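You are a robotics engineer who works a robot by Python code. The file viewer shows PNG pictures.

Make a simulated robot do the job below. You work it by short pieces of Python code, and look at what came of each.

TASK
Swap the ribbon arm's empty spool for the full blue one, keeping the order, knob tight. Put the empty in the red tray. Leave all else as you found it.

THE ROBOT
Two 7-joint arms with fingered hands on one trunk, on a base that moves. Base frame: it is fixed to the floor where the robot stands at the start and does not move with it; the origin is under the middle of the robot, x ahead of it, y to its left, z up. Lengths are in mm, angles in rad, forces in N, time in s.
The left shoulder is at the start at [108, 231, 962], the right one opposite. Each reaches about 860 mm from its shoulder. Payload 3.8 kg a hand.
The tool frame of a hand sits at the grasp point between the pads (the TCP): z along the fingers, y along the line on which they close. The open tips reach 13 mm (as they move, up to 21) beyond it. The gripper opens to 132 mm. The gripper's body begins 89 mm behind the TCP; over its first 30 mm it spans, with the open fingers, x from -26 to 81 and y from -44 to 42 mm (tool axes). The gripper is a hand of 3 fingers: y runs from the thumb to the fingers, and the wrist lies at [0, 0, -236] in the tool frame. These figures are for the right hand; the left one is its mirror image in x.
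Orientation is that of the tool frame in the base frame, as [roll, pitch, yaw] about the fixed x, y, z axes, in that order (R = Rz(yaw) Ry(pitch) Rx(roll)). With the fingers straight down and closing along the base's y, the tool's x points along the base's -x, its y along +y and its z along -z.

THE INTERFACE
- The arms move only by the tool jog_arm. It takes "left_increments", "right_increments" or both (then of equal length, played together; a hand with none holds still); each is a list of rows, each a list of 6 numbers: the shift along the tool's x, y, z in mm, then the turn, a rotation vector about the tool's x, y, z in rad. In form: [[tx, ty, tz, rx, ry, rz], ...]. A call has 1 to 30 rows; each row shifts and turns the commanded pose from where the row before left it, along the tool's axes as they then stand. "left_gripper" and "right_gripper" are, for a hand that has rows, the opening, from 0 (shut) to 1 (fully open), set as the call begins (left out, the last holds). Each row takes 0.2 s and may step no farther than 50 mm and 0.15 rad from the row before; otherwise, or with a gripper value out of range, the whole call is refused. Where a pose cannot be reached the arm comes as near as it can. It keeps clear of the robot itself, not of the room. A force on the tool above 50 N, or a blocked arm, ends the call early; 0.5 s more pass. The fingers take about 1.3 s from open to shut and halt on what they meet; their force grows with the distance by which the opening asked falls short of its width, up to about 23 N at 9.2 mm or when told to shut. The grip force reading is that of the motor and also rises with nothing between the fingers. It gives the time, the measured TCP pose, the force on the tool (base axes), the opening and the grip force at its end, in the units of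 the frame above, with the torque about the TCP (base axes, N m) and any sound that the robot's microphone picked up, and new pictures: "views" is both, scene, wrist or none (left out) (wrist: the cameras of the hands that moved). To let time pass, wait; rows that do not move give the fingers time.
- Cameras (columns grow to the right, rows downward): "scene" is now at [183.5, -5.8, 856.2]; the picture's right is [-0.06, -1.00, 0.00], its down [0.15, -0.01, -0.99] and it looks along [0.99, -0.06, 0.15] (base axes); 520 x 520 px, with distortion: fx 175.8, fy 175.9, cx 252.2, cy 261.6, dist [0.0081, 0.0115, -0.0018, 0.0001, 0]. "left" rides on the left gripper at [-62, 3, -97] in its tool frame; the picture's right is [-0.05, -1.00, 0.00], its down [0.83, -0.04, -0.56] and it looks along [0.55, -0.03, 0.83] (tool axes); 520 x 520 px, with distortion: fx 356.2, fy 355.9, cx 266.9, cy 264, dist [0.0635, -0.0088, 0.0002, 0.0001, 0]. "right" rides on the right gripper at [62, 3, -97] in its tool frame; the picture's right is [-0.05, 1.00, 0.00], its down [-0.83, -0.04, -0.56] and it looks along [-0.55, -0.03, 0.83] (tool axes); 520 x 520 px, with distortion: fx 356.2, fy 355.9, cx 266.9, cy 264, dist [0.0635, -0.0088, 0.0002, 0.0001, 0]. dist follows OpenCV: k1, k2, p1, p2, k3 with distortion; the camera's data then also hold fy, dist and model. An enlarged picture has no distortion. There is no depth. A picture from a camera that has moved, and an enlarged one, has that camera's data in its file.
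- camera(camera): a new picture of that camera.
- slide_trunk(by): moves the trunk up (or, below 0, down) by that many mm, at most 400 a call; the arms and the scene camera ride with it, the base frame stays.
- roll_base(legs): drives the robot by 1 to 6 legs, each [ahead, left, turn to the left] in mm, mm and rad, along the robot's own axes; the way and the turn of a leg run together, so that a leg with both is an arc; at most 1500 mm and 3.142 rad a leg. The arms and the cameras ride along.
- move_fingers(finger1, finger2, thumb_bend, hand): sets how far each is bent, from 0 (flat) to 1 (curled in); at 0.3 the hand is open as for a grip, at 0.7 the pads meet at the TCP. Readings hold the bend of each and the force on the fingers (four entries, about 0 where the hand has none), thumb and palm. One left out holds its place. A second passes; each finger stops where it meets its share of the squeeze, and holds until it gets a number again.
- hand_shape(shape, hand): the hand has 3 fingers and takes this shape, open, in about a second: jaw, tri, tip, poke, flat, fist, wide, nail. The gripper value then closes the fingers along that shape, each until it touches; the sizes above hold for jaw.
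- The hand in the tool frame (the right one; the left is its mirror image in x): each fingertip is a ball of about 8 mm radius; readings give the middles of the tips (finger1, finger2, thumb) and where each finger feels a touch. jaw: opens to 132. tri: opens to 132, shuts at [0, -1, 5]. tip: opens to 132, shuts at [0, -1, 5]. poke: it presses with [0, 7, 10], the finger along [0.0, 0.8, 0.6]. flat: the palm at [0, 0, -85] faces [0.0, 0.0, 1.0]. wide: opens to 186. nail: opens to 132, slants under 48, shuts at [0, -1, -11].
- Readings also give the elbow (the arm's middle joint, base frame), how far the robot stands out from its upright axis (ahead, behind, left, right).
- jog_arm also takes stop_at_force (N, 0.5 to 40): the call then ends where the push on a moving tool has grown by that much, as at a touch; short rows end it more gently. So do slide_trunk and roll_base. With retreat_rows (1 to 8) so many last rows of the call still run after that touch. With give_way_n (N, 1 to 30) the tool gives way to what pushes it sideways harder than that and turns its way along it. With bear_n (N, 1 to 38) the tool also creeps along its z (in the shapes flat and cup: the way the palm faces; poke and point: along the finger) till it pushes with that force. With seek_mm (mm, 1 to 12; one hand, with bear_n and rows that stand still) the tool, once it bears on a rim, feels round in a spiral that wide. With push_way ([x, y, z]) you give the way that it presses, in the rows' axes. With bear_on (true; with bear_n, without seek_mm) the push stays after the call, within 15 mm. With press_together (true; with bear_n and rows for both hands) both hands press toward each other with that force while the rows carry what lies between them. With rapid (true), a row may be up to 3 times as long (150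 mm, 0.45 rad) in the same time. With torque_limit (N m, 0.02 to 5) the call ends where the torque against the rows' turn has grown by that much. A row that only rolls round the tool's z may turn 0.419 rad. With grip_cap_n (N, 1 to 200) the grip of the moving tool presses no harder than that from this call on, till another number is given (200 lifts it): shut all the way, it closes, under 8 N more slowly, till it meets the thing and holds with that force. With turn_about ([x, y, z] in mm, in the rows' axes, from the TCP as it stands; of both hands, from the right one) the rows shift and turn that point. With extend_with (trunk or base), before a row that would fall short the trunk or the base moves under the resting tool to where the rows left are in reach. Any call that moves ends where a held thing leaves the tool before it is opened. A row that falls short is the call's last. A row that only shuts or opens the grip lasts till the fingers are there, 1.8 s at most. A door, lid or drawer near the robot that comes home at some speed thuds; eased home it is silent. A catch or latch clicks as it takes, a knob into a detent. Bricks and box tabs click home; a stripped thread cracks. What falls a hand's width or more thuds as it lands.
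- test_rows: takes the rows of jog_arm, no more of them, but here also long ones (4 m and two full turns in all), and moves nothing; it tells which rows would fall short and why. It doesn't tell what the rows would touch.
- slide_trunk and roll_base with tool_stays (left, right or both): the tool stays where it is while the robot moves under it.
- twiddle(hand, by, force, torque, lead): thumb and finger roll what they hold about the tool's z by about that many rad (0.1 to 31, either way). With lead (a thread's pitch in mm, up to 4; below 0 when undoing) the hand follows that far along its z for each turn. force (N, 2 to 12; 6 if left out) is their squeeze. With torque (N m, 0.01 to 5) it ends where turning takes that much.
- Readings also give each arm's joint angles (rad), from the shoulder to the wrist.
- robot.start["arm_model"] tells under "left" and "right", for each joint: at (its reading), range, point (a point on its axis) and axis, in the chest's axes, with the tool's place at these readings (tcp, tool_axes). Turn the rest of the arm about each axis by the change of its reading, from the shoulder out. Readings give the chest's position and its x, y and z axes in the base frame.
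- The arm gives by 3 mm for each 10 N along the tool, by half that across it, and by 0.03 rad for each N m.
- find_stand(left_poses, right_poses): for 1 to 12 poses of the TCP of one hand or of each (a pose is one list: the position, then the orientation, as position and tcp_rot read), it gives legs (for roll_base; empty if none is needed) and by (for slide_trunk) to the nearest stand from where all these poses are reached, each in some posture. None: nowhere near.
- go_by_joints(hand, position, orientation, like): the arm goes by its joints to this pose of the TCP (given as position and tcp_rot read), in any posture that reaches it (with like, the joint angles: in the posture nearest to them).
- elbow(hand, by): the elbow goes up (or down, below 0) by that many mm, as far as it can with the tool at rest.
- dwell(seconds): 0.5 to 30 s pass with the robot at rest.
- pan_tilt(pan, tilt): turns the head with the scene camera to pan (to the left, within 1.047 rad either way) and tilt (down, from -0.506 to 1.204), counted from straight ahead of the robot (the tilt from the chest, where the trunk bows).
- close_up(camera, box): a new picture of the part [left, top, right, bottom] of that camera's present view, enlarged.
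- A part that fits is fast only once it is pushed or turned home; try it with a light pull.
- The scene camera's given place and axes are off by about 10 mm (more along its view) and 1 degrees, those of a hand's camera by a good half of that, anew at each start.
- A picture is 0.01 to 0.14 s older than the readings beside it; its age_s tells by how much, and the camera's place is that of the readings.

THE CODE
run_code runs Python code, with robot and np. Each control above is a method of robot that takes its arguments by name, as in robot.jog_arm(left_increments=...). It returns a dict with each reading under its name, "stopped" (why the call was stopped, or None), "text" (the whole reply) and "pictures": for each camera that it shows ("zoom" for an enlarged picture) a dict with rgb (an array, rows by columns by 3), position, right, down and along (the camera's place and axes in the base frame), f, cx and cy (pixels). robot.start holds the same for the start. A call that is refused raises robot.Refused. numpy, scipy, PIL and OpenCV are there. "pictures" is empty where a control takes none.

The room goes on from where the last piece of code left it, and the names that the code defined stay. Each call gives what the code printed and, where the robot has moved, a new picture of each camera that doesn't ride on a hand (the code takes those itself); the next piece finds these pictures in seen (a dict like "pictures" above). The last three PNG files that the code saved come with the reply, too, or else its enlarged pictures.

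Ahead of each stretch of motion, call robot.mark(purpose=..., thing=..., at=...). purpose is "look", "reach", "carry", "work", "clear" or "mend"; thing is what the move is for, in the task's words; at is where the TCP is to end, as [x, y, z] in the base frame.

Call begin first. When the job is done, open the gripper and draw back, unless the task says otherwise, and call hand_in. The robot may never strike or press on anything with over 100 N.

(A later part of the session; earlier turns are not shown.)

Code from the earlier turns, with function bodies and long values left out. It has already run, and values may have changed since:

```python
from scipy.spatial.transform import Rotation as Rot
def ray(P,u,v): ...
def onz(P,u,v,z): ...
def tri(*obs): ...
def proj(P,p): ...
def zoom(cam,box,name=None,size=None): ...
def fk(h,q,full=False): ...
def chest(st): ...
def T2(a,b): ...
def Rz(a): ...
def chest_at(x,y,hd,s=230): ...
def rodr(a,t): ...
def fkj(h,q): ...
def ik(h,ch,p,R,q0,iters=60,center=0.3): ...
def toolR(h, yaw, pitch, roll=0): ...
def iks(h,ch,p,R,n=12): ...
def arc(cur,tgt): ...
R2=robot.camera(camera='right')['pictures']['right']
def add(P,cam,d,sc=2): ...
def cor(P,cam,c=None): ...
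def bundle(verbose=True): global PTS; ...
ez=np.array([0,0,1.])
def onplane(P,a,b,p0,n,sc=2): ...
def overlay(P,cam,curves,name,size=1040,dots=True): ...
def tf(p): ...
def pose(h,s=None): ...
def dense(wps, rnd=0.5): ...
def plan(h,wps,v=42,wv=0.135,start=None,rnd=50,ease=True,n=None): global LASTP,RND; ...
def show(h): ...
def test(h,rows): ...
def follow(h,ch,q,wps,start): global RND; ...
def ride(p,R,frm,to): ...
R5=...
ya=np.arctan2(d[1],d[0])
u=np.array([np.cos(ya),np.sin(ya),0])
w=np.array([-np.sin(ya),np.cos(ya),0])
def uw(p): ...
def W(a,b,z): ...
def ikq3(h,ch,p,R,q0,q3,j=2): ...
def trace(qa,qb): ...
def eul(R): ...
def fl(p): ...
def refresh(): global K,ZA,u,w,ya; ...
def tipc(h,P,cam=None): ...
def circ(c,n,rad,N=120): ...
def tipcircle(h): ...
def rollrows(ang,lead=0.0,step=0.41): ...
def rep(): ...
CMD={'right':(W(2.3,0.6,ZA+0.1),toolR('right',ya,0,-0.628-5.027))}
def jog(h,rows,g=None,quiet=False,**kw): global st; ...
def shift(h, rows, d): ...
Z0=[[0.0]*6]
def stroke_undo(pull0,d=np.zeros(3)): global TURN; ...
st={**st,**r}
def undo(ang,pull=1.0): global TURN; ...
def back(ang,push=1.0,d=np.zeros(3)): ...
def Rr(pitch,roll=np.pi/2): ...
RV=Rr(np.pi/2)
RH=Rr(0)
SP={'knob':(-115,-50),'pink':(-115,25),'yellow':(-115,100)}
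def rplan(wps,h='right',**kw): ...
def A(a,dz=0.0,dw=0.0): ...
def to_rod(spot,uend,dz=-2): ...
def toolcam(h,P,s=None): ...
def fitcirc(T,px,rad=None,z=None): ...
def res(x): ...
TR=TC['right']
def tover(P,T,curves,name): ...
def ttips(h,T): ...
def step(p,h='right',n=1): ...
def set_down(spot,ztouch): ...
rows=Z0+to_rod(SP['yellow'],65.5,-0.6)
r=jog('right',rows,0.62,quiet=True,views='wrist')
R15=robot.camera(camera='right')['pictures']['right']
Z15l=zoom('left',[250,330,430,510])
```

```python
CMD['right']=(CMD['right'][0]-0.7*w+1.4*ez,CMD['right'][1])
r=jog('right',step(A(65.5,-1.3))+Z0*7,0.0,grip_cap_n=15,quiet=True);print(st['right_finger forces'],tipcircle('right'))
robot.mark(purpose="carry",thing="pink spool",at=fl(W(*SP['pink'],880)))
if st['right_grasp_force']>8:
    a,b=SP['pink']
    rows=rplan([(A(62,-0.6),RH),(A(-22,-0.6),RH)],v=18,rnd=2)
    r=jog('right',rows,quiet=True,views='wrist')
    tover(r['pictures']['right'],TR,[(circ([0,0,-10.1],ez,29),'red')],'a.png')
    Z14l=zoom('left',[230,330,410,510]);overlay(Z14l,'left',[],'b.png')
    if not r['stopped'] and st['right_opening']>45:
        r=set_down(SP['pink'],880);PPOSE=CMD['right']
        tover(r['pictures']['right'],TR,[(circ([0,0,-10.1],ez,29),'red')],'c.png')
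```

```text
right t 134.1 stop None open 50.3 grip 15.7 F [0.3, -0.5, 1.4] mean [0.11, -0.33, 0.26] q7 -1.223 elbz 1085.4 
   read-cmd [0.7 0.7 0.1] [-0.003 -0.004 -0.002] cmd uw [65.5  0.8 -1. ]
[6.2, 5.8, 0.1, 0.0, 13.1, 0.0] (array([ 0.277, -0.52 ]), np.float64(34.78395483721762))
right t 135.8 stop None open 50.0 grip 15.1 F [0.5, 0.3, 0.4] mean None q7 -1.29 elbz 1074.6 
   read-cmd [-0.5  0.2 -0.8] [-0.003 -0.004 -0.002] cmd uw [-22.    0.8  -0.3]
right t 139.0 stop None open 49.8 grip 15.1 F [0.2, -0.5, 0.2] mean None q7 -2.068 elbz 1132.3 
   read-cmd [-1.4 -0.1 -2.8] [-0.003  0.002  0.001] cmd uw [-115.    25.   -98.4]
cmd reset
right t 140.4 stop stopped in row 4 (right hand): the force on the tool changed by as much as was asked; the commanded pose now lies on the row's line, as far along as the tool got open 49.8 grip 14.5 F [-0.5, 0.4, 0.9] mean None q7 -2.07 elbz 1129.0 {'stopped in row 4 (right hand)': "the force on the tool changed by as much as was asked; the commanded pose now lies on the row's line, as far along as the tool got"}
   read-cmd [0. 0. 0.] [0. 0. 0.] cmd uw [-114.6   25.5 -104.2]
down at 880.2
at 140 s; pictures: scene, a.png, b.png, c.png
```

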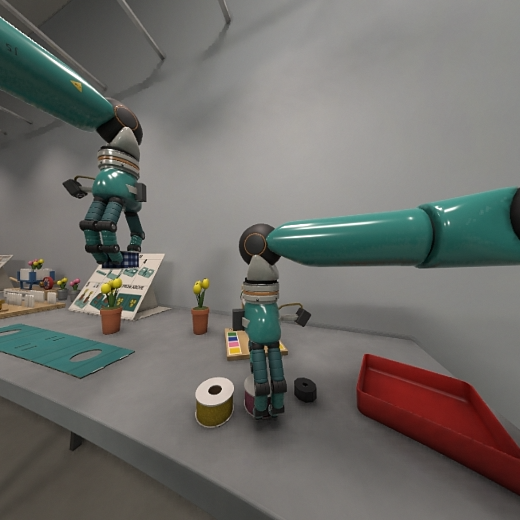

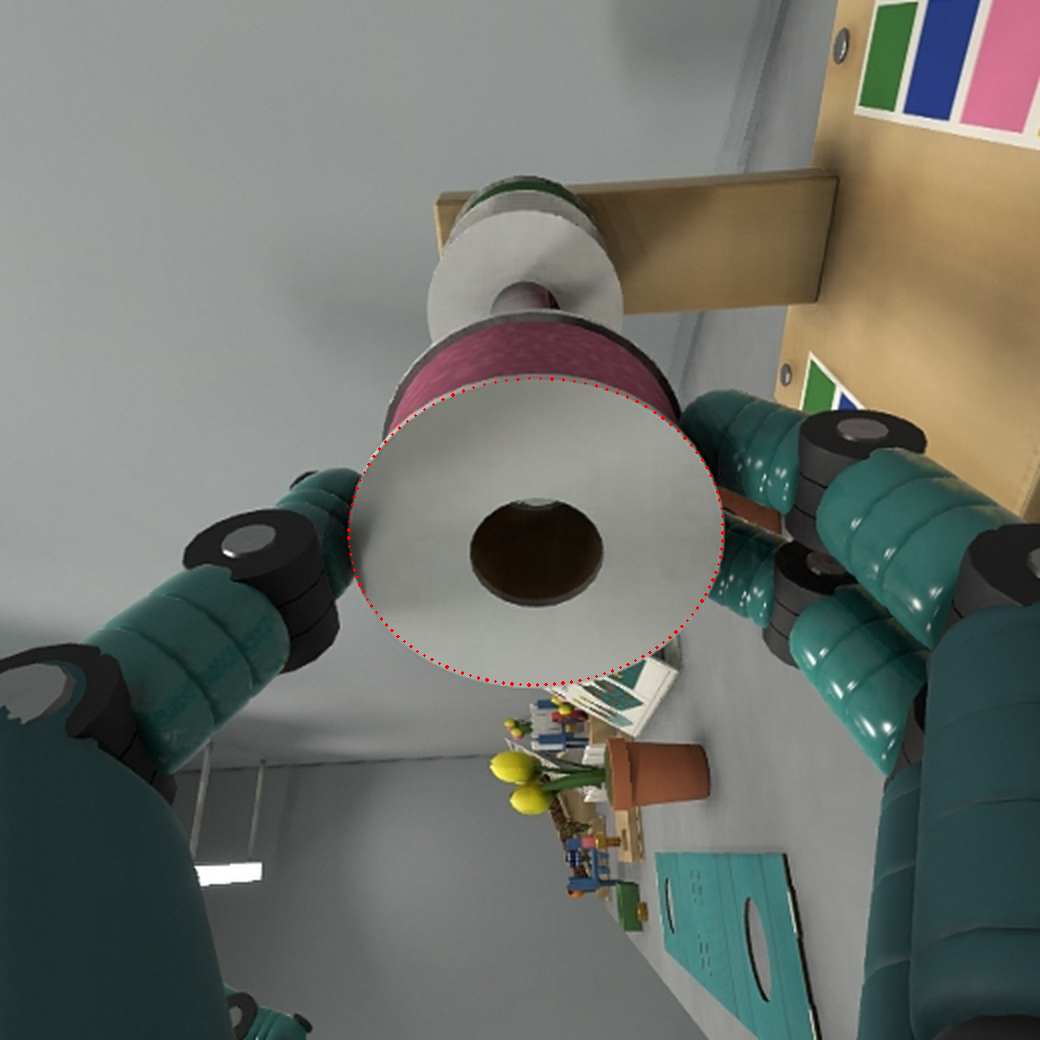

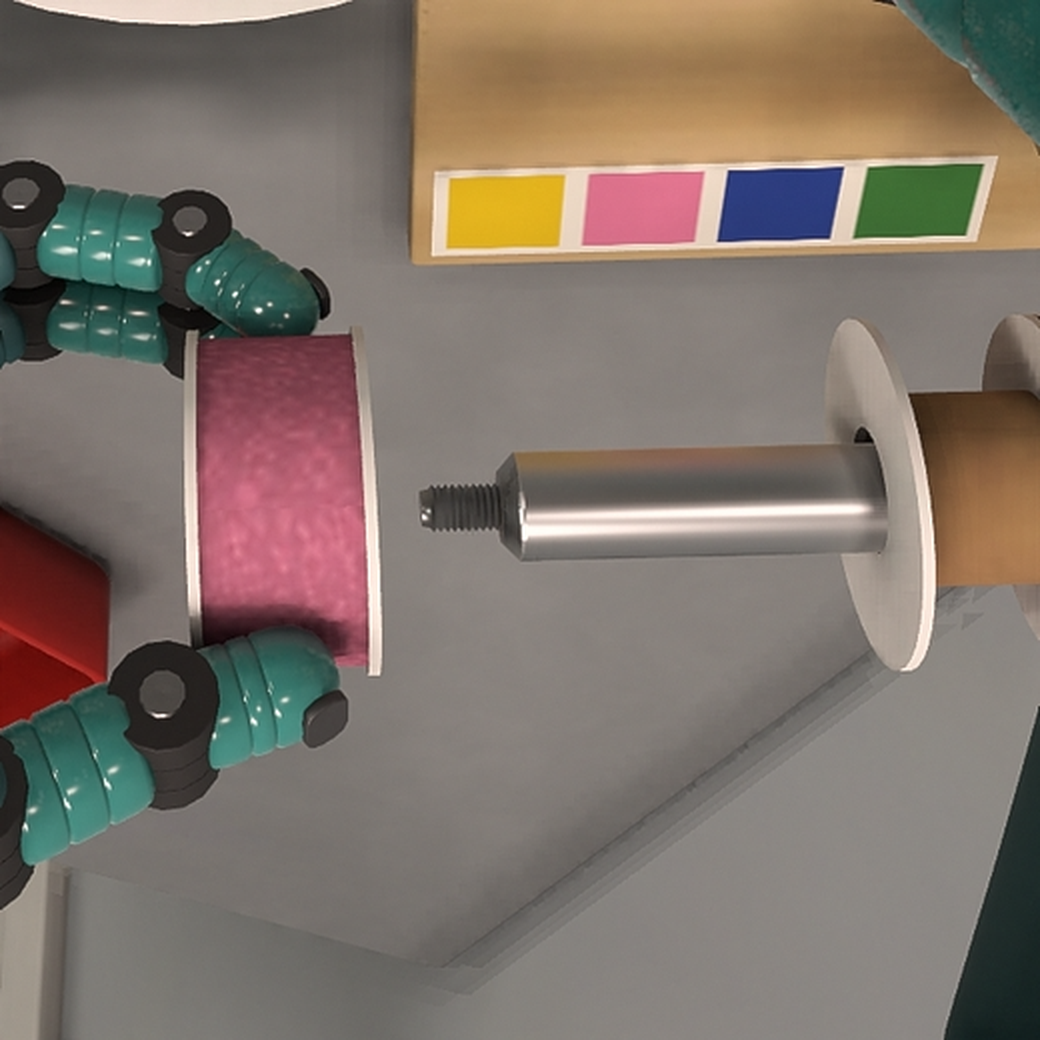

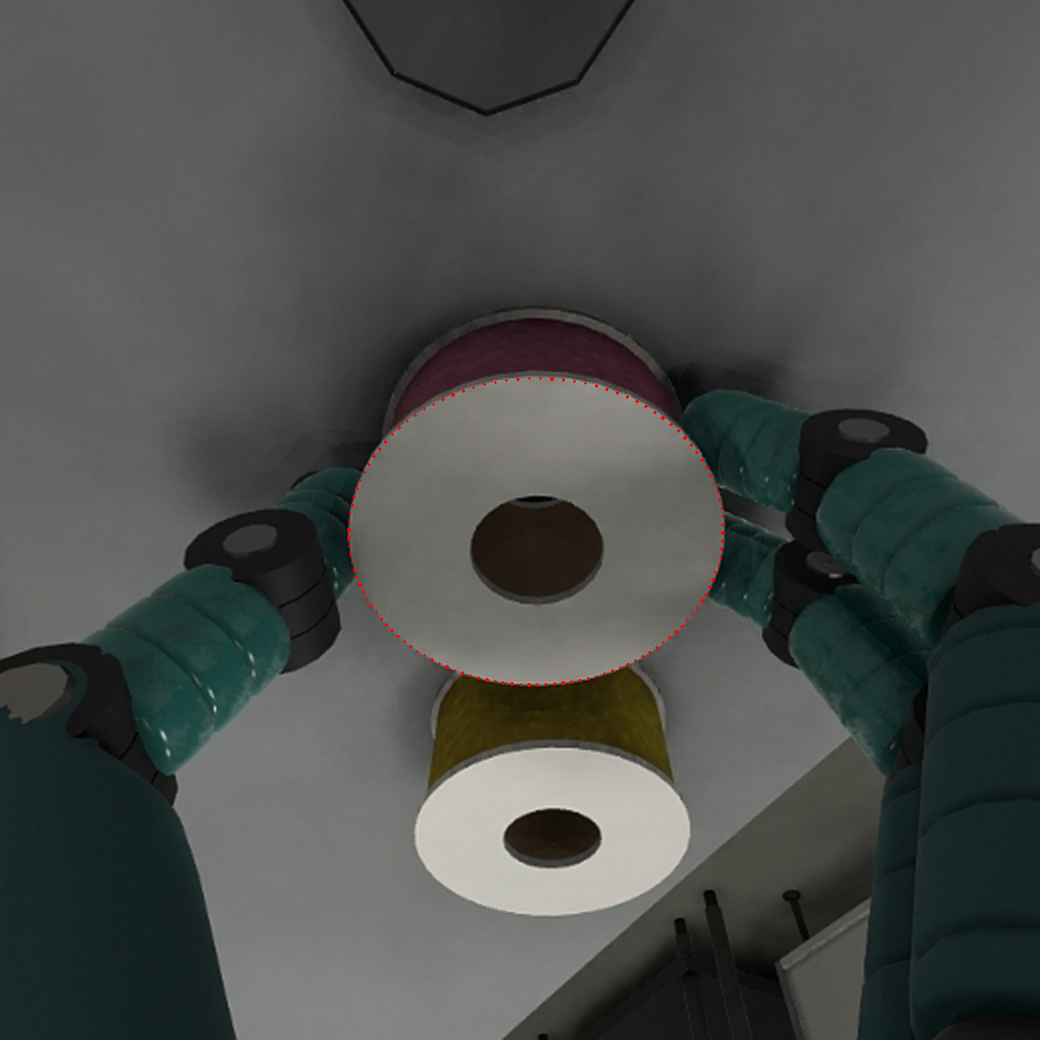

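```python
robot.mark(purpose="reach",thing="empty spool",at=fl(A(88,-1.3)))
rows=Z0+to_rod(SP['pink'],82,-1.3)+[[0,0,4,0,0,0],[0,0,2,0,0,0]]
r=jog('right',rows,0.62,quiet=True,views='wrist')
R16=robot.camera(camera='right')['pictures']['right'];tover(R16,TR,[(circ([0,0,0.2],ez,29),'red')],'a.png')
Z16l=zoom('left',[270,330,450,510]);overlay(Z16l,'left',[],'b.png')
```

```text
right t 146.0 stop None open 78.6 grip 0.1 F [1.1, -0.7, -0.3] mean None q7 -1.208 elbz 1088.3 
   read-cmd [-0.4 -0.4  1.7] [-0.003 -0.001  0.001] cmd uw [88.   0.8 -1. ]
at 146 s; pictures: scene, a.png, b.png
```

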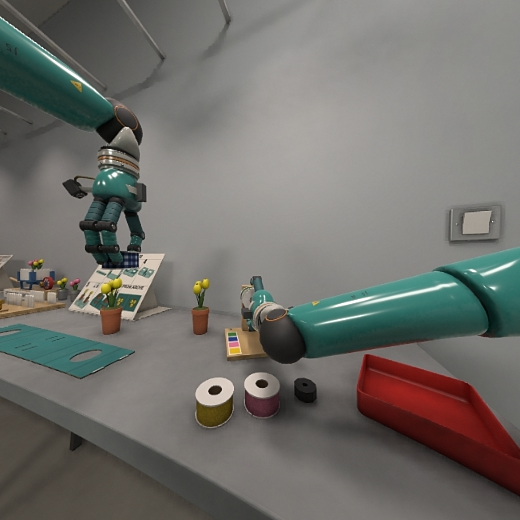

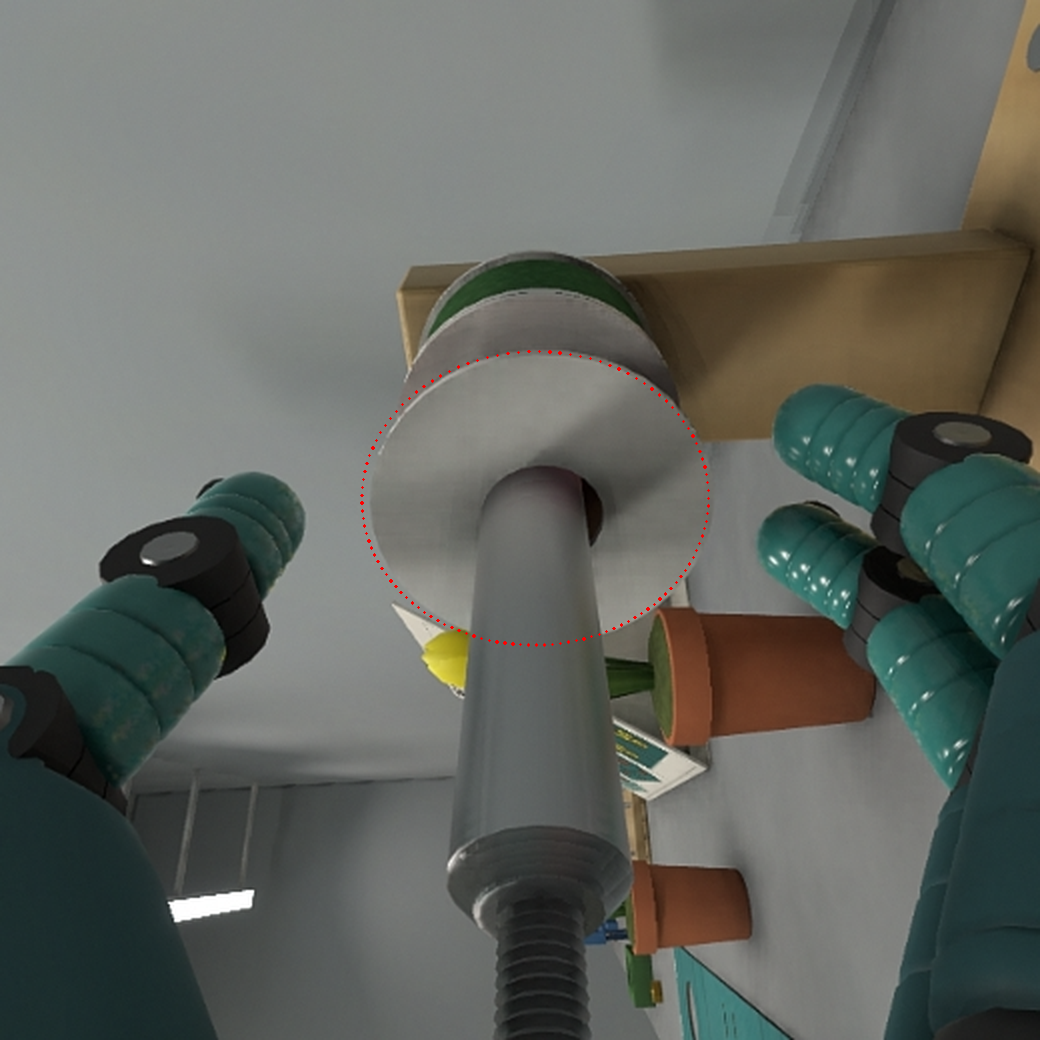

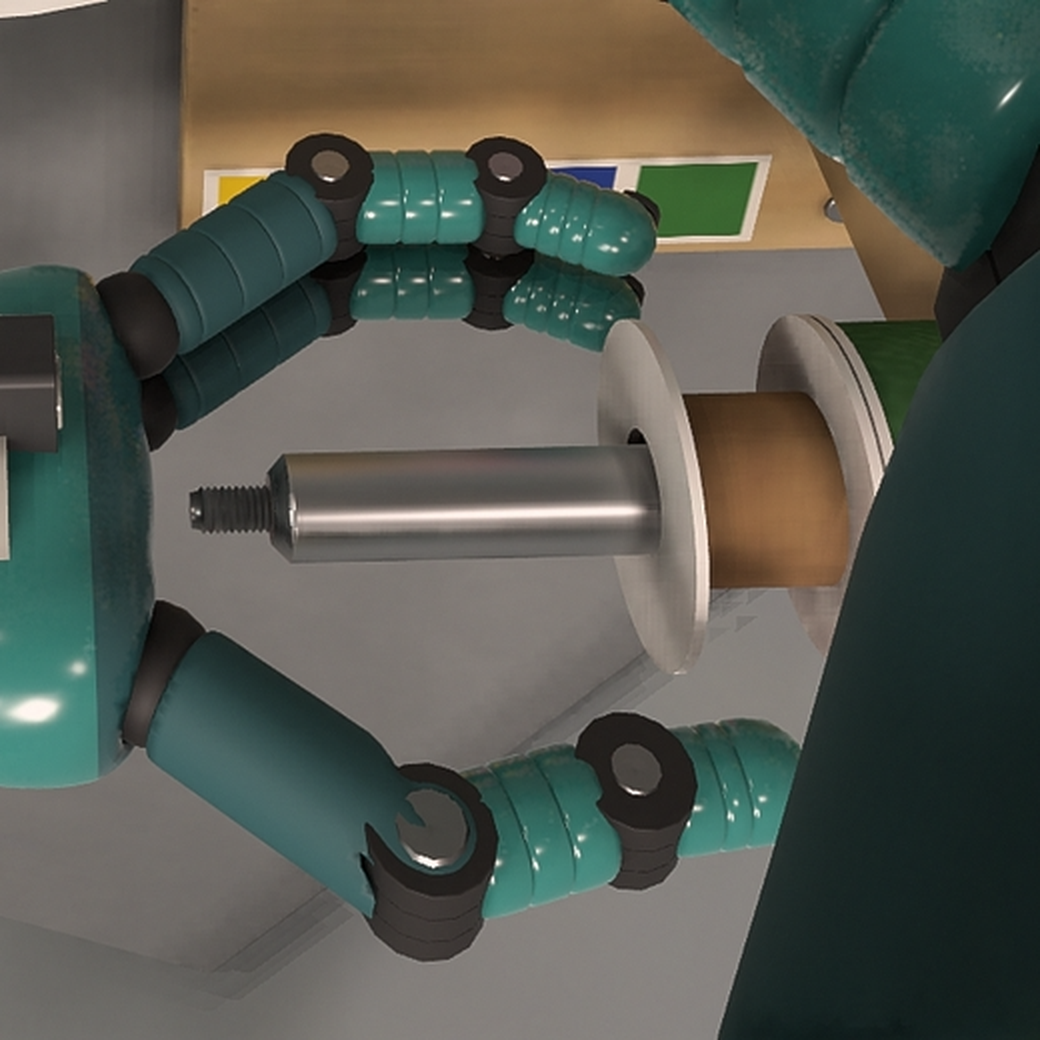

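```python
r=jog('right',[[0,0.6,4,0,0,0]]+Z0*8,0.0,grip_cap_n=10,views='wrist');print(st['right_finger forces'],tipcircle('right'))
R17=robot.camera(camera='right')['pictures']['right'];tover(R17,TR,[(circ([0,0,-3.5],ez,29),'red')],'a.png')
Z17l=zoom('left',[270,330,450,510]);overlay(Z17l,'left',[],'b.png')
```

```text
right t 148.2 stopped None pos [1189.9, -73.8, 985.0] rot [-1.568, -0.002, -2.283] F [1.1, -0.2, 0.6] M [0.02, 0.02, 0.01] open 44.0 grip 7.6
  tips [[12.6, 27.3, 4.8], [-12.3, 23.4, 5.4], [0.5, -36.5, 3.7]] ff [0.0, 0.6, 0.0, 0.1, 0.7, 0.0] q [1.388, 0.609, -1.478, 1.494, -0.421, -1.119, -1.204] elbow [743.3, 5.3, 1085.5]
   {'left_mean force': [0.1, -0.18, -0.17], 'left_touch': [[-11.6, 26.1, 4.6], [8.7, 24.9, 5.8], [-1.6, -30.8, 3.9]], 'right_mean force': [0.01, -0.31, 0.42], 'right_touch': [None, [-9.9, 24.8, -5.8], [2.0, -30.0, -3.7]], "right joints allow a turn about the tool's z of": [4.712, -2.618]}
   read-cmd [-1.7  0.3  2.2] [-0.003 -0.001  0.001] cmd uw [92.   0.8 -1.6]
[0.0, 0.6, 0.0, 0.1, 0.7, 0.0] (array([ 4.789, -4.266]), np.float64(32.51809449107037))
at 148 s; pictures: scene, a.png, b.png
```

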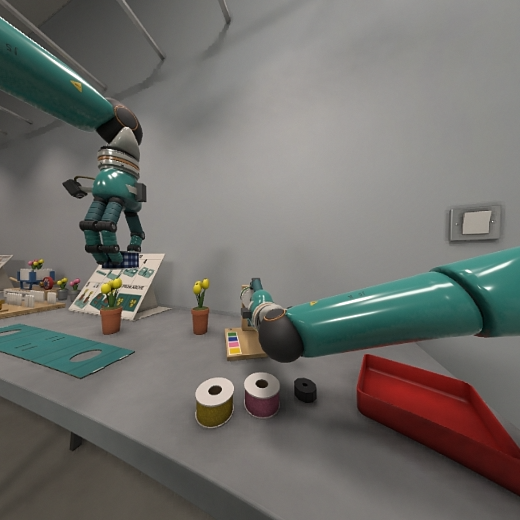

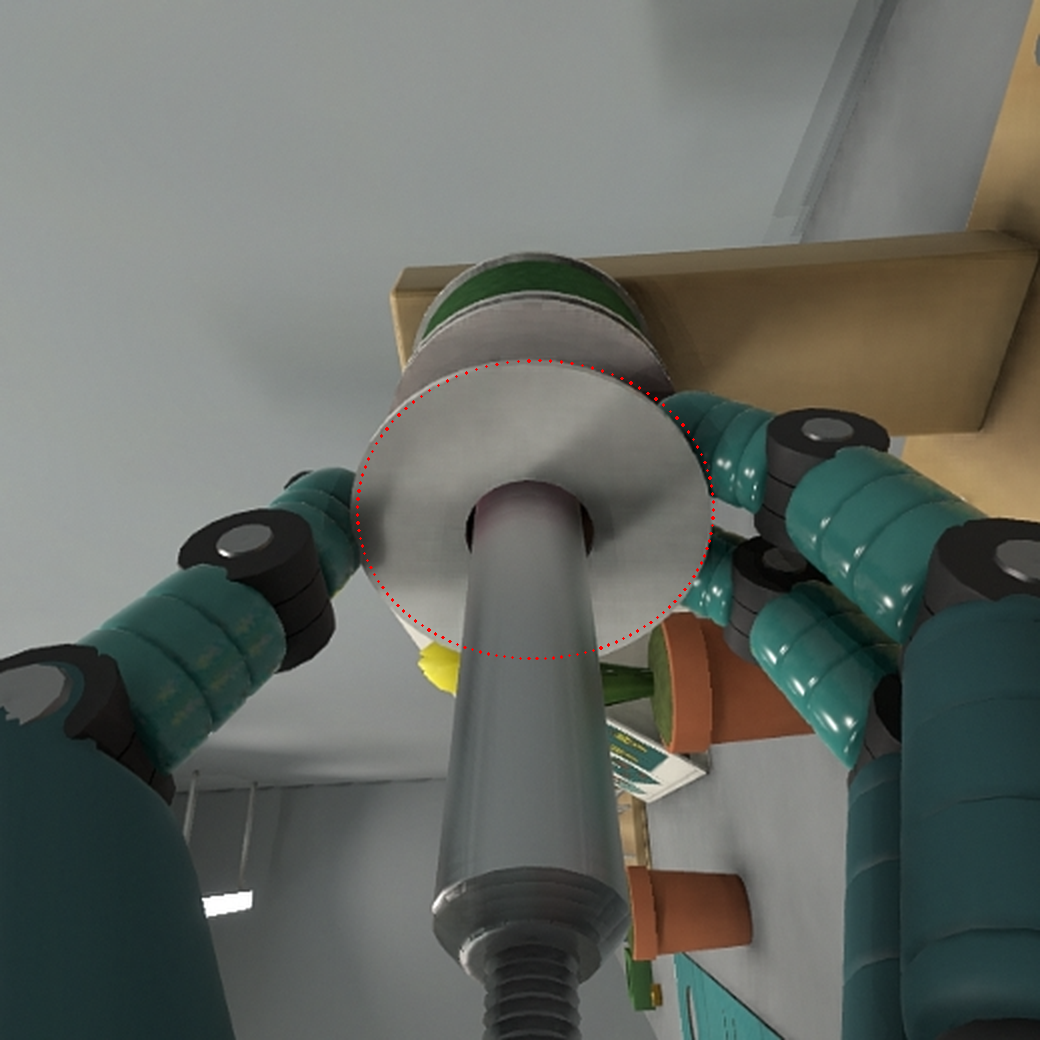

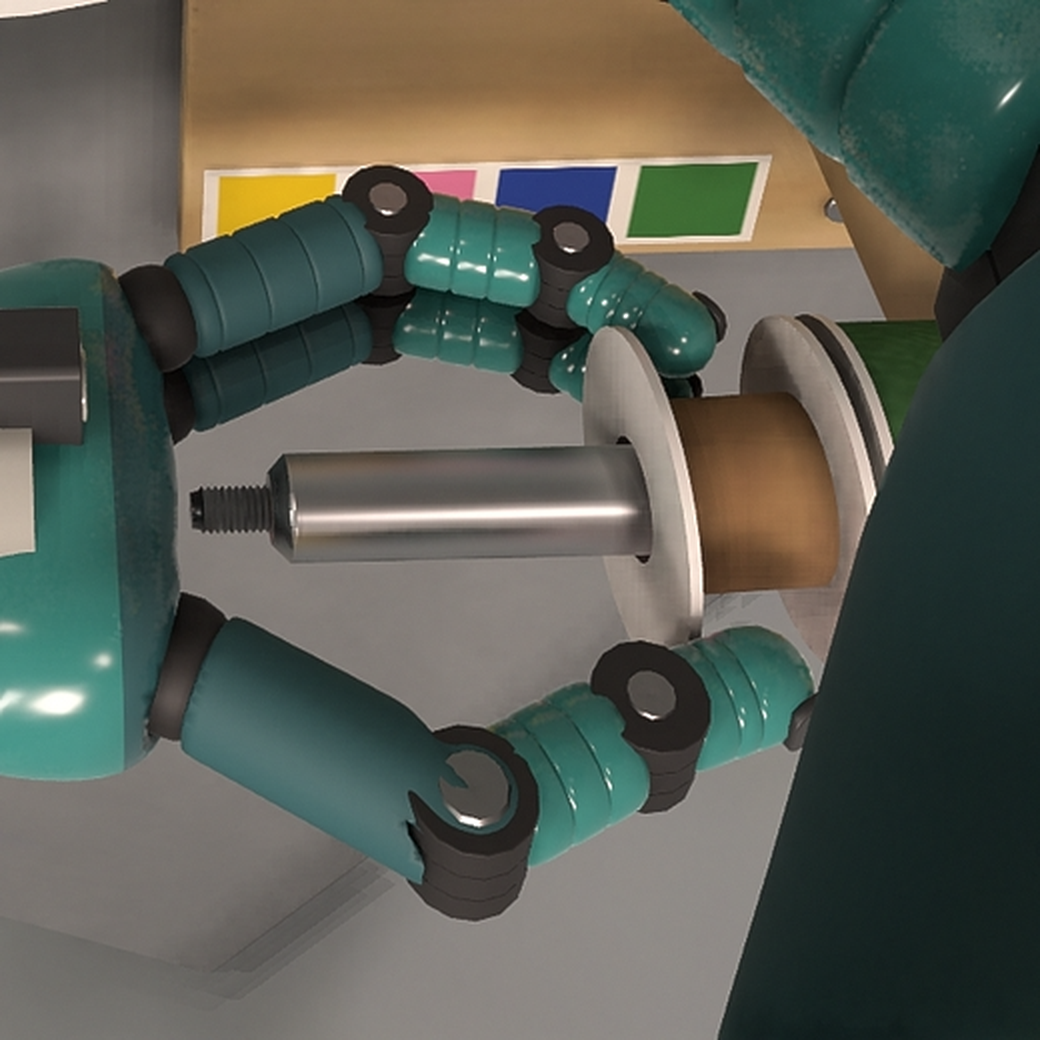

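```python
r=jog('right',Z0,0.0,views='wrist');print(st['right_finger forces'],tipcircle('right'))
R17=robot.camera(camera='right')['pictures']['right'];tover(R17,TR,[(circ([0,0,-3.5],ez,29),'red')],'a.png')
Z17l=zoom('left',[270,330,450,510]);overlay(Z17l,'left',[],'b.png')
```

```text
right t 148.9 stopped None pos [1190.0, -73.7, 985.2] rot [-1.568, 0.0, -2.282] F [0.2, -0.2, 0.5] M [0.01, 0.02, 0.01] open 33.4 grip 7.2
  tips [[12.3, 18.6, 4.7], [-12.5, 18.5, 3.8], [-0.1, -26.8, 2.8]] ff [3.0, 2.7, 0.0, 0.1, 7.1, 0.0] q [1.388, 0.609, -1.478, 1.494, -0.419, -1.119, -1.204] elbow [743.3, 5.3, 1085.5]
   {'left_mean force': [-0.09, -0.02, 0.02], 'left_touch': [[-11.3, 25.6, 5.0], [8.0, 24.9, 3.7], [-0.5, -30.6, 4.2]], 'right_mean force': [0.63, -0.4, 0.81], 'right_touch': [[8.5, 17.0, -0.1], [-8.4, 13.5, 3.5], [3.2, -30.1, 8.2]], "right joints allow a turn about the tool's z of": [4.712, -2.618]}
   read-cmd [-1.7  0.4  2.4] [-0.002 -0.002  0.002] cmd uw [92.   0.8 -1.6]
[3.0, 2.7, 0.0, 0.1, 7.1, 0.0] (array([-0.015, -2.43 ]), np.float64(24.37043348559671))
at 149 s; pictures: scene, a.png, b.png
```

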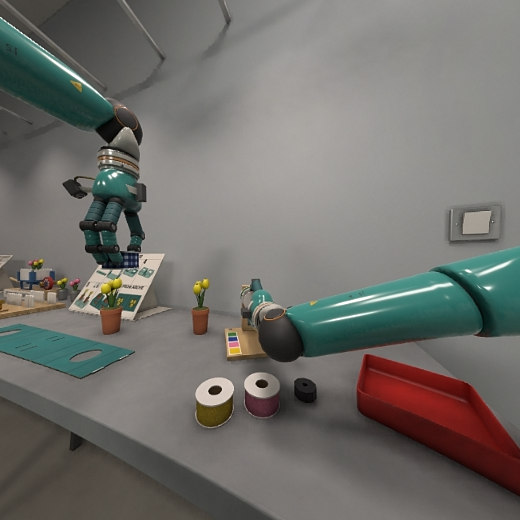

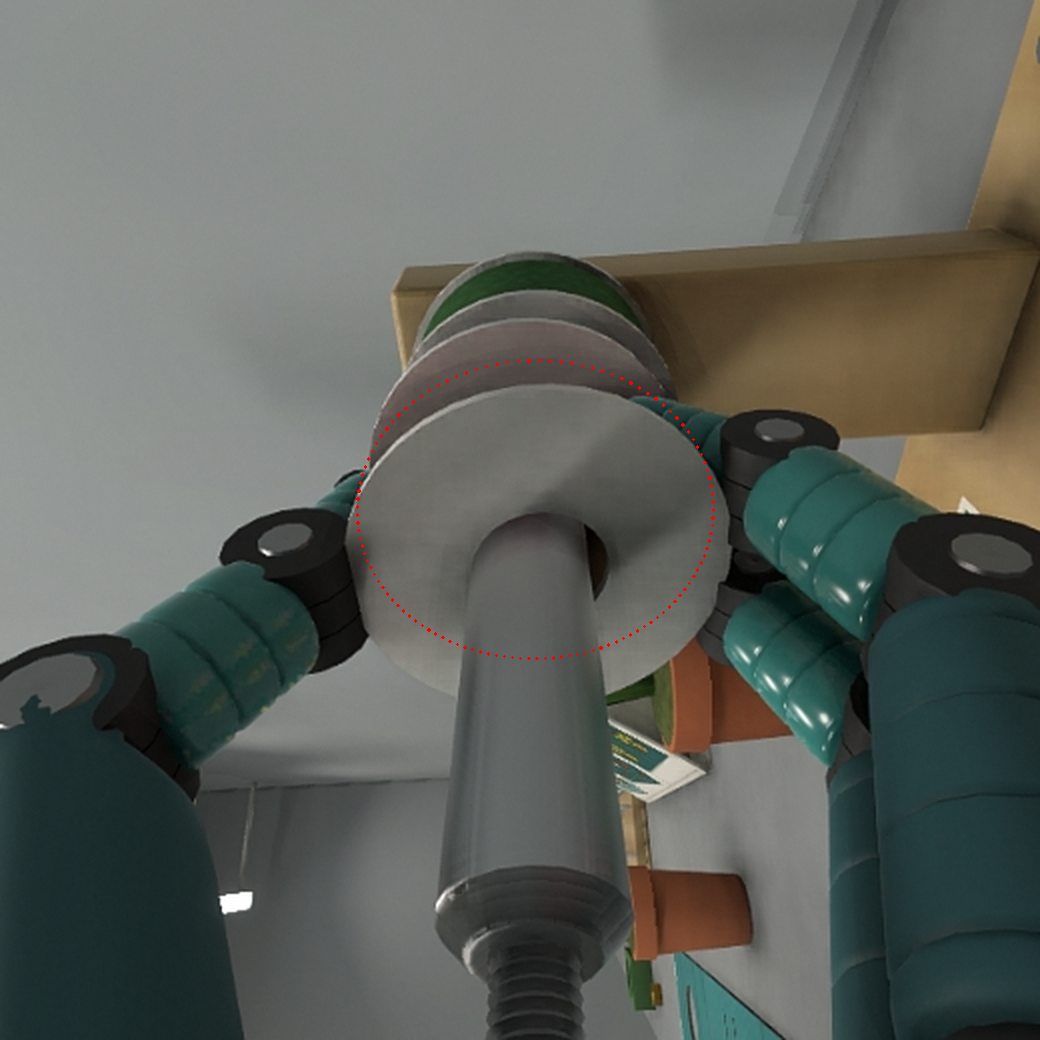

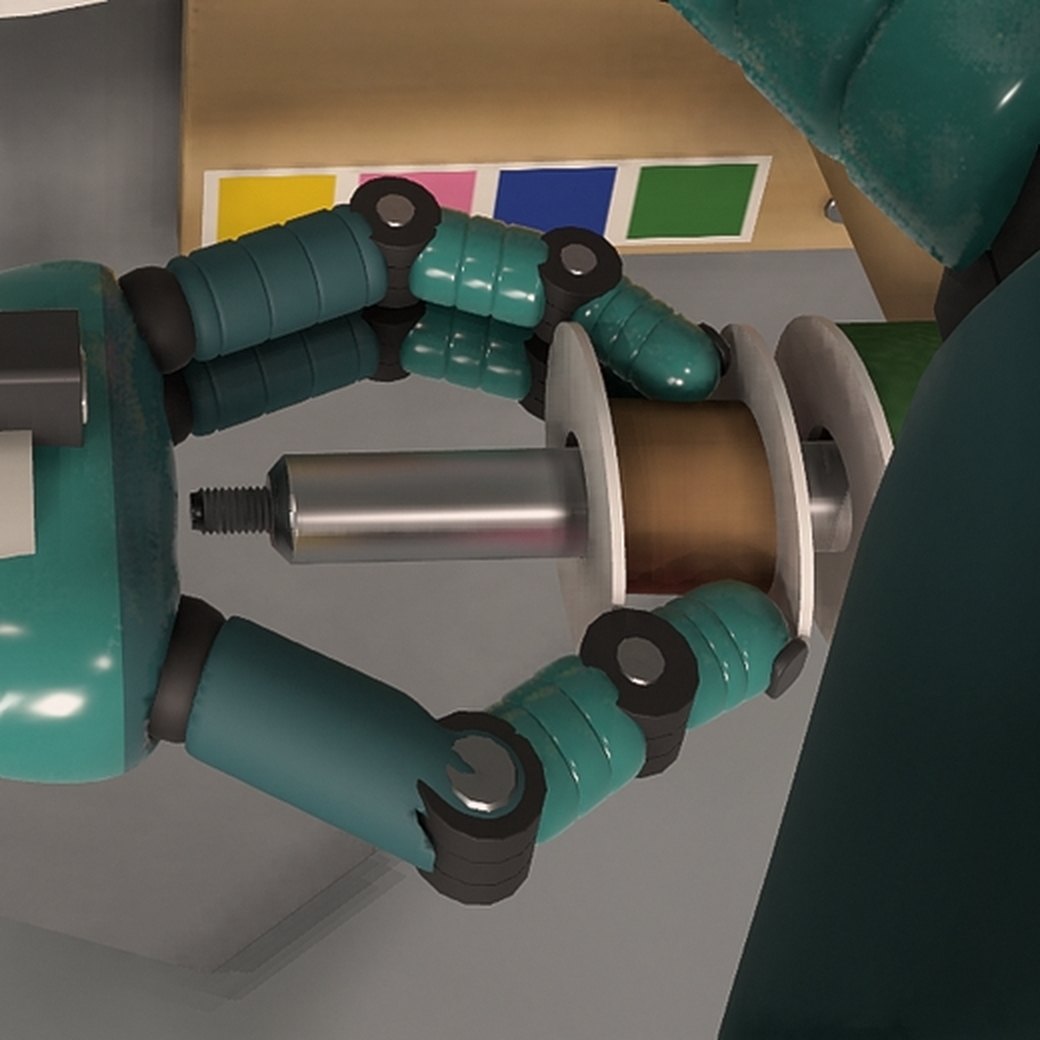

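```python
Q=cor(R5,'right');tr=[onz(Q,a-520,b,893) for a,b in [(718,2),(790,66),(745,131),(674,83)]];print(tr,np.mean(tr,0))
Q=cor(R2,'right');tr2=[onz(Q,a-520,b,893) for a,b in [(561,40),(661,57),(668,141),(585,130)]];print(tr2,np.mean(tr2,0))
TRAY=(np.mean(tr,0)+np.mean(tr2,0))/2
robot.mark(purpose="carry",thing="empty spool",at=fl(TRAY*[1,1,0]+[0,0,881]))
CMD['right']=(CMD['right'][0]-1.0*u+1.7*ez,CMD['right'][1])
rows=rplan([(A(-22,-0.3),RH)],v=14)
r=jog('right',rows[:3],quiet=True);print(st['right_finger forces'])
if not r['stopped'] and np.linalg.norm(st['right_ft_force'])<5:
    r=jog('right',rplan([(A(-25,-0.3),RH)],v=18),views='wrist')
R18=robot.camera(camera='right')['pictures']['right'];tover(R18,TR,[(circ([0,0,-13],ez,29),'red')],'a.png')
Z18l=zoom('left',[230,330,430,510]);overlay(Z18l,'left',[],'b.png')
```

```text
[array([789.03,   4.99, 893.  ]), array([923.486,   4.323, 893.   ]), array([ 932.884, -140.247,  893.   ]), array([ 790.158, -140.485,  893.   ])] [858.89  -67.855 893.   ]
[array([791.537,  10.138, 893.   ]), array([933.36 ,  18.385, 893.   ]), array([ 934.442, -136.367,  893.   ]), array([ 788.395, -143.718,  893.   ])] [861.933 -62.89  893.   ]
right t 150.0 stop None open 32.4 grip 9.5 F [3.4, 0.8, 2.0] mean None q7 -1.22 elbz 1086.9 
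   read-cmd [ 1.9 -0.3  0.2] [-0.002 -0.002  0.002] cmd uw [58.4  0.8  0.1]
[2.9, 3.0, 0.0, 0.0, 7.3, 0.0]
right t 151.7 stopped None pos [1104.2, 0.7, 982.6] rot [-1.566, -0.001, -2.282] F [0.0, 0.1, 0.2] M [0.02, -0.01, 0.01] open 31.2 grip 7.2
  tips [[12.6, 20.0, 5.2], [-12.5, 18.5, 3.8], [-0.1, -26.8, 2.8]] ff [3.6, 3.3, 0.0, 0.0, 6.4, 0.0] q [1.312, 0.737, -1.534, 1.951, -0.473, -1.445, -1.281] elbow [695.0, -10.5, 1079.0]
   {'left_touch': [[-11.3, 25.2, 5.5], [8.7, 25.5, 4.8], [-1.1, -30.5, 4.4]], 'right_touch': [[8.2, 18.6, -0.1], [-8.6, 14.5, 1.0], [1.0, -26.4, -16.5]], "right joints allow a turn about the tool's z of": [4.712, -2.618]}
   read-cmd [ 1.8  0.5 -1.8] [-0.004 -0.003  0.002] cmd uw [-25.    0.8   0. ]
at 152 s; pictures: scene, a.png, b.png
```

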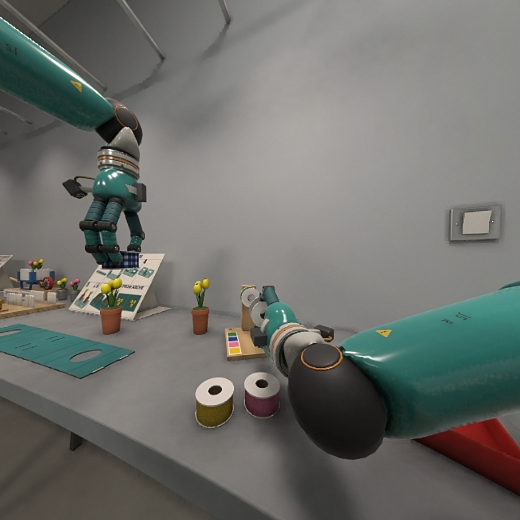

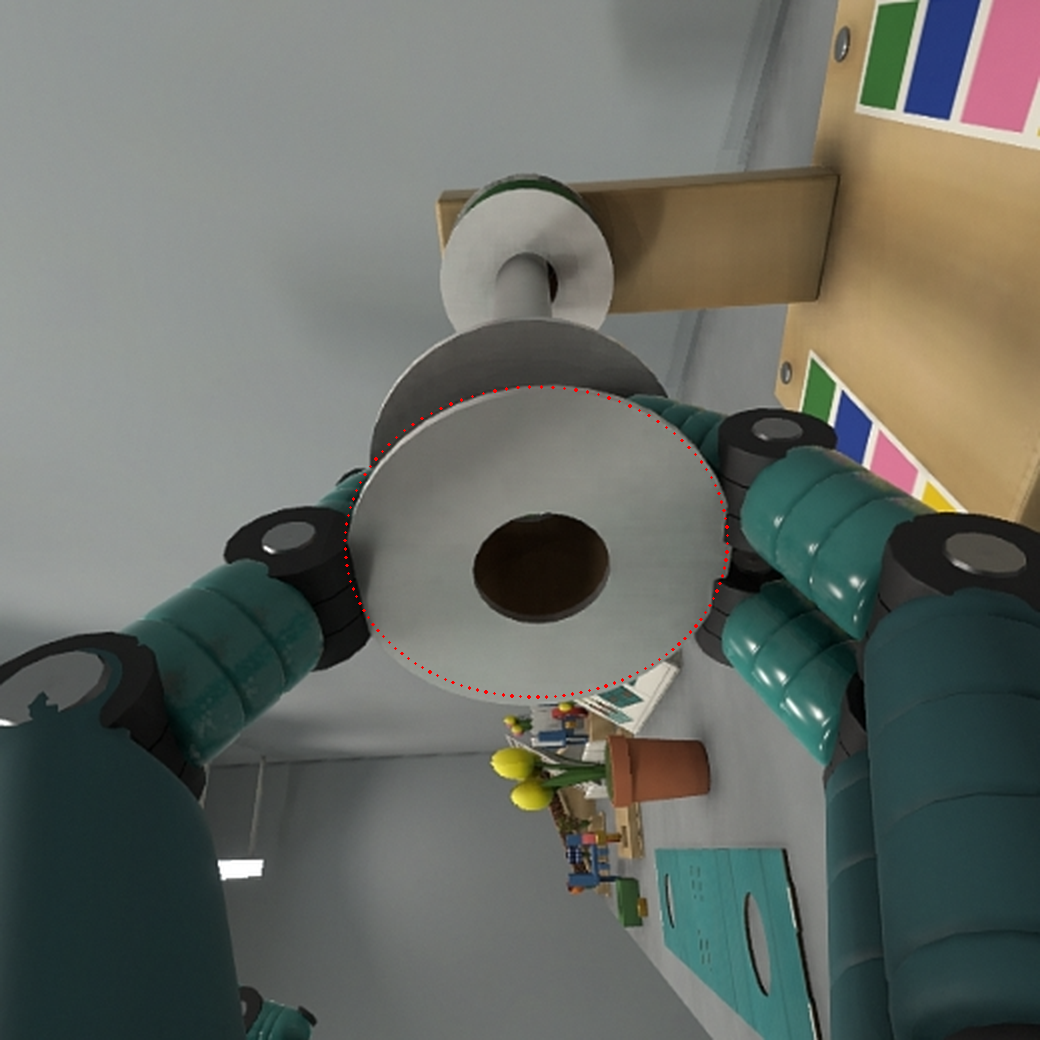

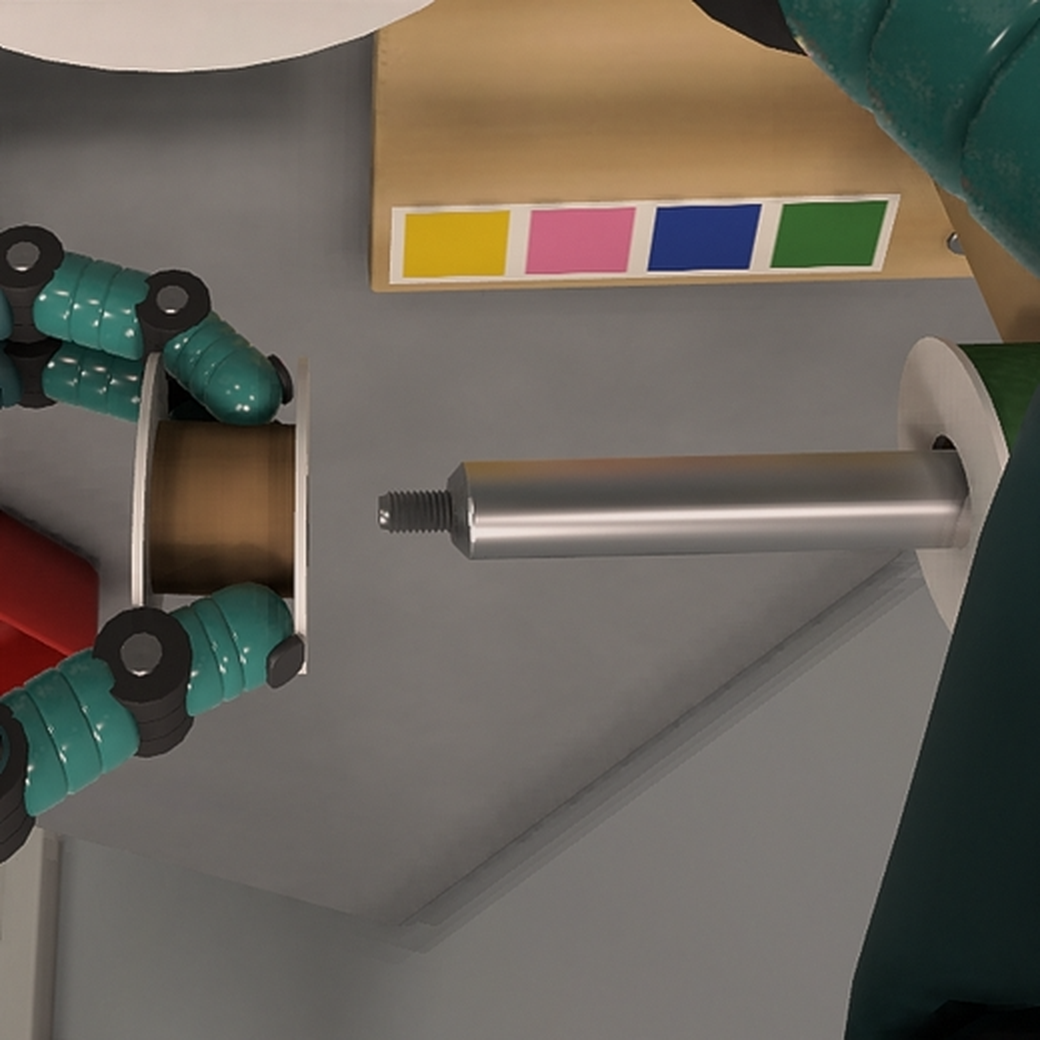

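```python
tp=TRAY*[1,1,0]
rows=rplan([(W(-85,-70,985),Rr(np.pi/4)),(tp+[0,0,955],RV),(tp+[0,0,890],RV)],v=32,rnd=25);test('right',rows)
r=jog('right',rows,quiet=True);C0=CMD['right']
if not r['stopped']:
    r=jog('right',[[0,0,2,0,0,0]]*8,stop_at_force=2.0,quiet=True,views='wrist')
    CMD['right']=(C0[0]*[1,1,0]+[0,0,pose('right')[0][2]],C0[1]);print(pose('right')[0])
    tover(r['pictures']['right'],TR,[(circ([0,0,-13],ez,29),'red')],'a.png')
```

```text
15 every row is in reach
right fingertips at the last pose, as now bent (base frame): [[839.0, -63.0, 884.0], [855.0, -45.0, 885.0], [882.0, -84.0, 886.0]]
right t 155.1 stop None open 31.1 grip 7.4 F [0.6, -0.5, -0.9] mean None q7 -2.419 elbz 1197.8 
   read-cmd [ 0.8 -0.9  0.9] [-0.    -0.002 -0.004] cmd uw [-164.3 -208.2  -94.4]
cmd reset
right t 156.8 stop stopped in row 6 (right hand): the force on the tool changed by as much as was asked; the commanded pose now lies on the row's line, as far along as the tool got open 30.4 grip 8.4 F [0.6, 1.0, 0.6] mean None q7 -2.414 elbz 1192.5 {'stopped in row 6 (right hand)': "the force on the tool changed by as much as was asked; the commanded pose now lies on the row's line, as far along as the tool got"}
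   read-cmd [0. 0. 0.] [0. 0. 0.] cmd uw [-161.7 -207.8 -103.4]
[862.6 -66.8 881. ]
at 157 s; pictures: scene, a.png
```

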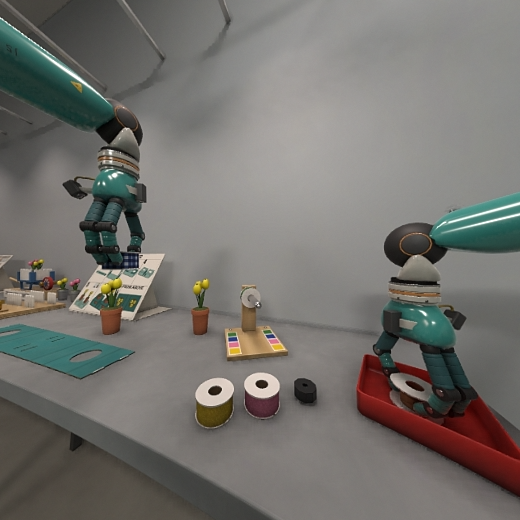

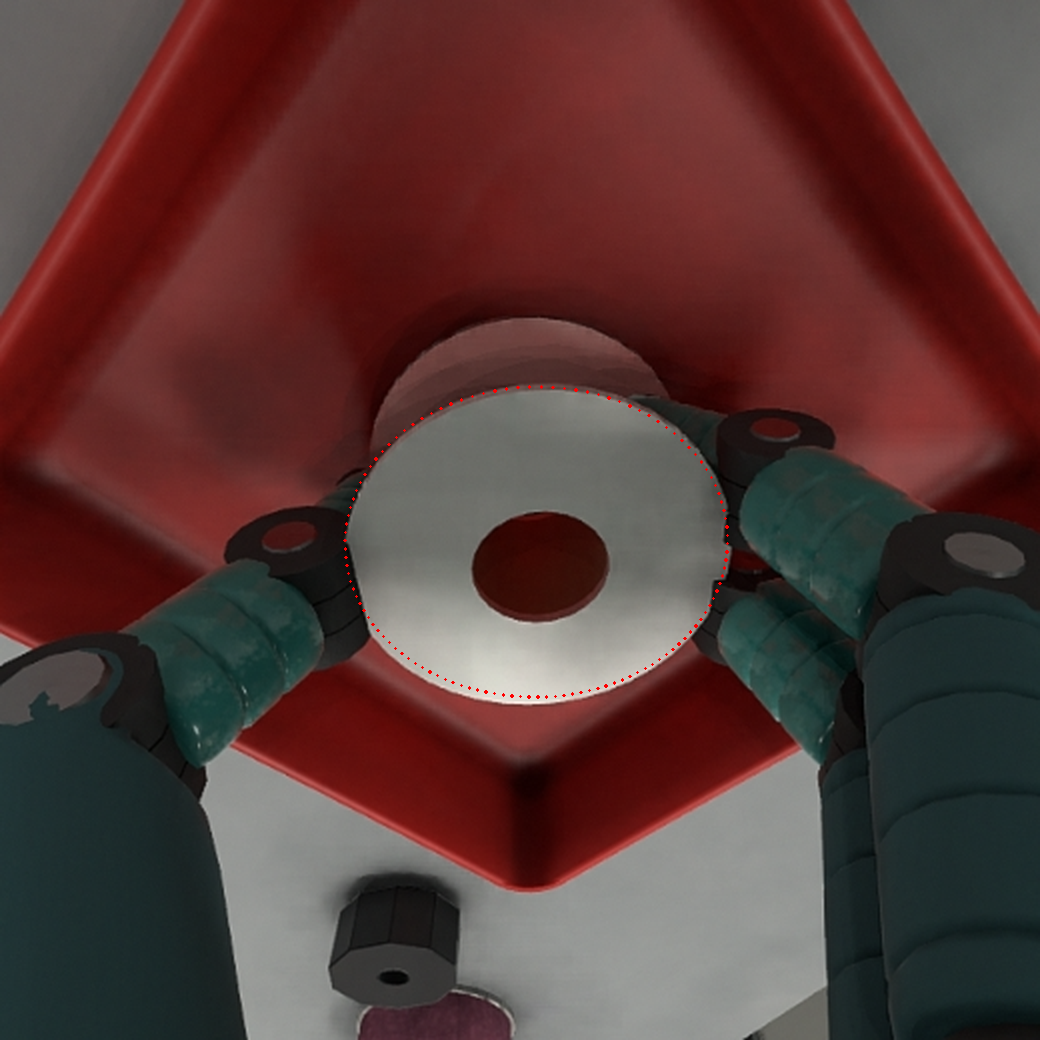

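```python
CMD['left']=pose('left')
RL=toolR('left',ya,0)
def midR(Ra,Rb,t=.5): return Ra@Rot.from_rotvec(Rot.from_matrix(Ra.T@Rb).as_rotvec()*t).as_matrix()
R0l=CMD['left'][1]
lw=[(W(-45,110,1030),midR(R0l,RL,.6)),(A(-35),RL)]
lrows=rplan(lw,'left',v=35,rnd=60)
test('left',lrows);test('left',lrows+[[0,0,20,0,0,0]]*6)
ch=chest(st)
for nm,p,R,q0 in [('pre',A(-35),RL,[2.124,-0.027,-2.3,1.594,-2.495,1.675,1.102]),('deep',A(85),RL,[1.905,0.087,-2.252,1.126,-2.736,1.342,0.847])]:
    print(nm);q=q0
    for q3 in [-2.5,-2.3,-2.1,-1.8,-1.5,-1.2,-0.9]:
        q,e,el=ikq3('left',ch,p,R,q,q3);print('  ',q,round(e,1),uw(el))
print(uw(robot.camera(camera='scene')['pictures']['scene']['position']))
```

```text
17 every row is in reach
left fingertips at the last pose, as now bent (base frame): [[1121.0, 28.0, 996.0], [1120.0, 27.0, 972.0], [1076.0, -23.0, 984.0]]
23 every row is in reach
left fingertips at the last pose, as now bent (base frame): [[1211.0, -51.0, 997.0], [1211.0, -52.0, 973.0], [1167.0, -101.0, 985.0]]
pre
   [ 2.311 -0.222 -2.5    1.542 -2.244  1.448  1.266] 0.0 [-326.03   110.653  273.06 ]
   [ 2.141 -0.041 -2.3    1.55  -2.486  1.634  1.079] 0.0 [-275.894  157.616  254.934]
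   [ 1.962  0.093 -2.1    1.558 -2.736  1.758  0.868] 0.0 [-242.572  201.955  219.739]
   [ 1.687  0.21  -1.8    1.565 -3.114  1.831  0.533] 0.0 [-223.26   255.415  149.618]
   [ 1.408  0.233 -1.5    1.566 -3.474  1.783  0.21 ] 0.0 [-236.093  289.048   71.725]
   [ 1.131  0.167 -1.2    1.562 -3.803  1.628 -0.076] 0.0 [-277.804  299.745   -4.091]
   [ 0.859  0.003 -0.9    1.553 -4.107  1.372 -0.316] 0.0 [-346.748  282.478  -66.034]
deep
   [ 2.046 -0.06  -2.5    1.122 -2.481  1.252  1.003] 0.0 [-266.945  164.002  222.683]
   [ 1.956  0.041 -2.3    1.127 -2.664  1.331  0.875] 0.0 [-247.462  192.615  208.67 ]
   [ 1.851  0.12  -2.1    1.131 -2.848  1.387  0.737] 0.0 [-233.748  219.314  187.136]
   [ 1.676  0.194 -1.8    1.136 -3.122  1.42   0.524] 0.0 [-225.267  252.     144.784]
   [ 1.493  0.209 -1.5    1.137 -3.389  1.396  0.313] 0.0 [-231.269  272.659   95.919]
   [ 1.312  0.166 -1.2    1.134 -3.65   1.318  0.113] 0.0 [-250.801  279.049   46.367]
   [ 1.146  0.066 -0.9    1.128 -3.909  1.189 -0.069] 0.0 [-282.034  269.782    2.364]
[-384.841   94.875  110.962]
at 157 s; pictures: scene
```

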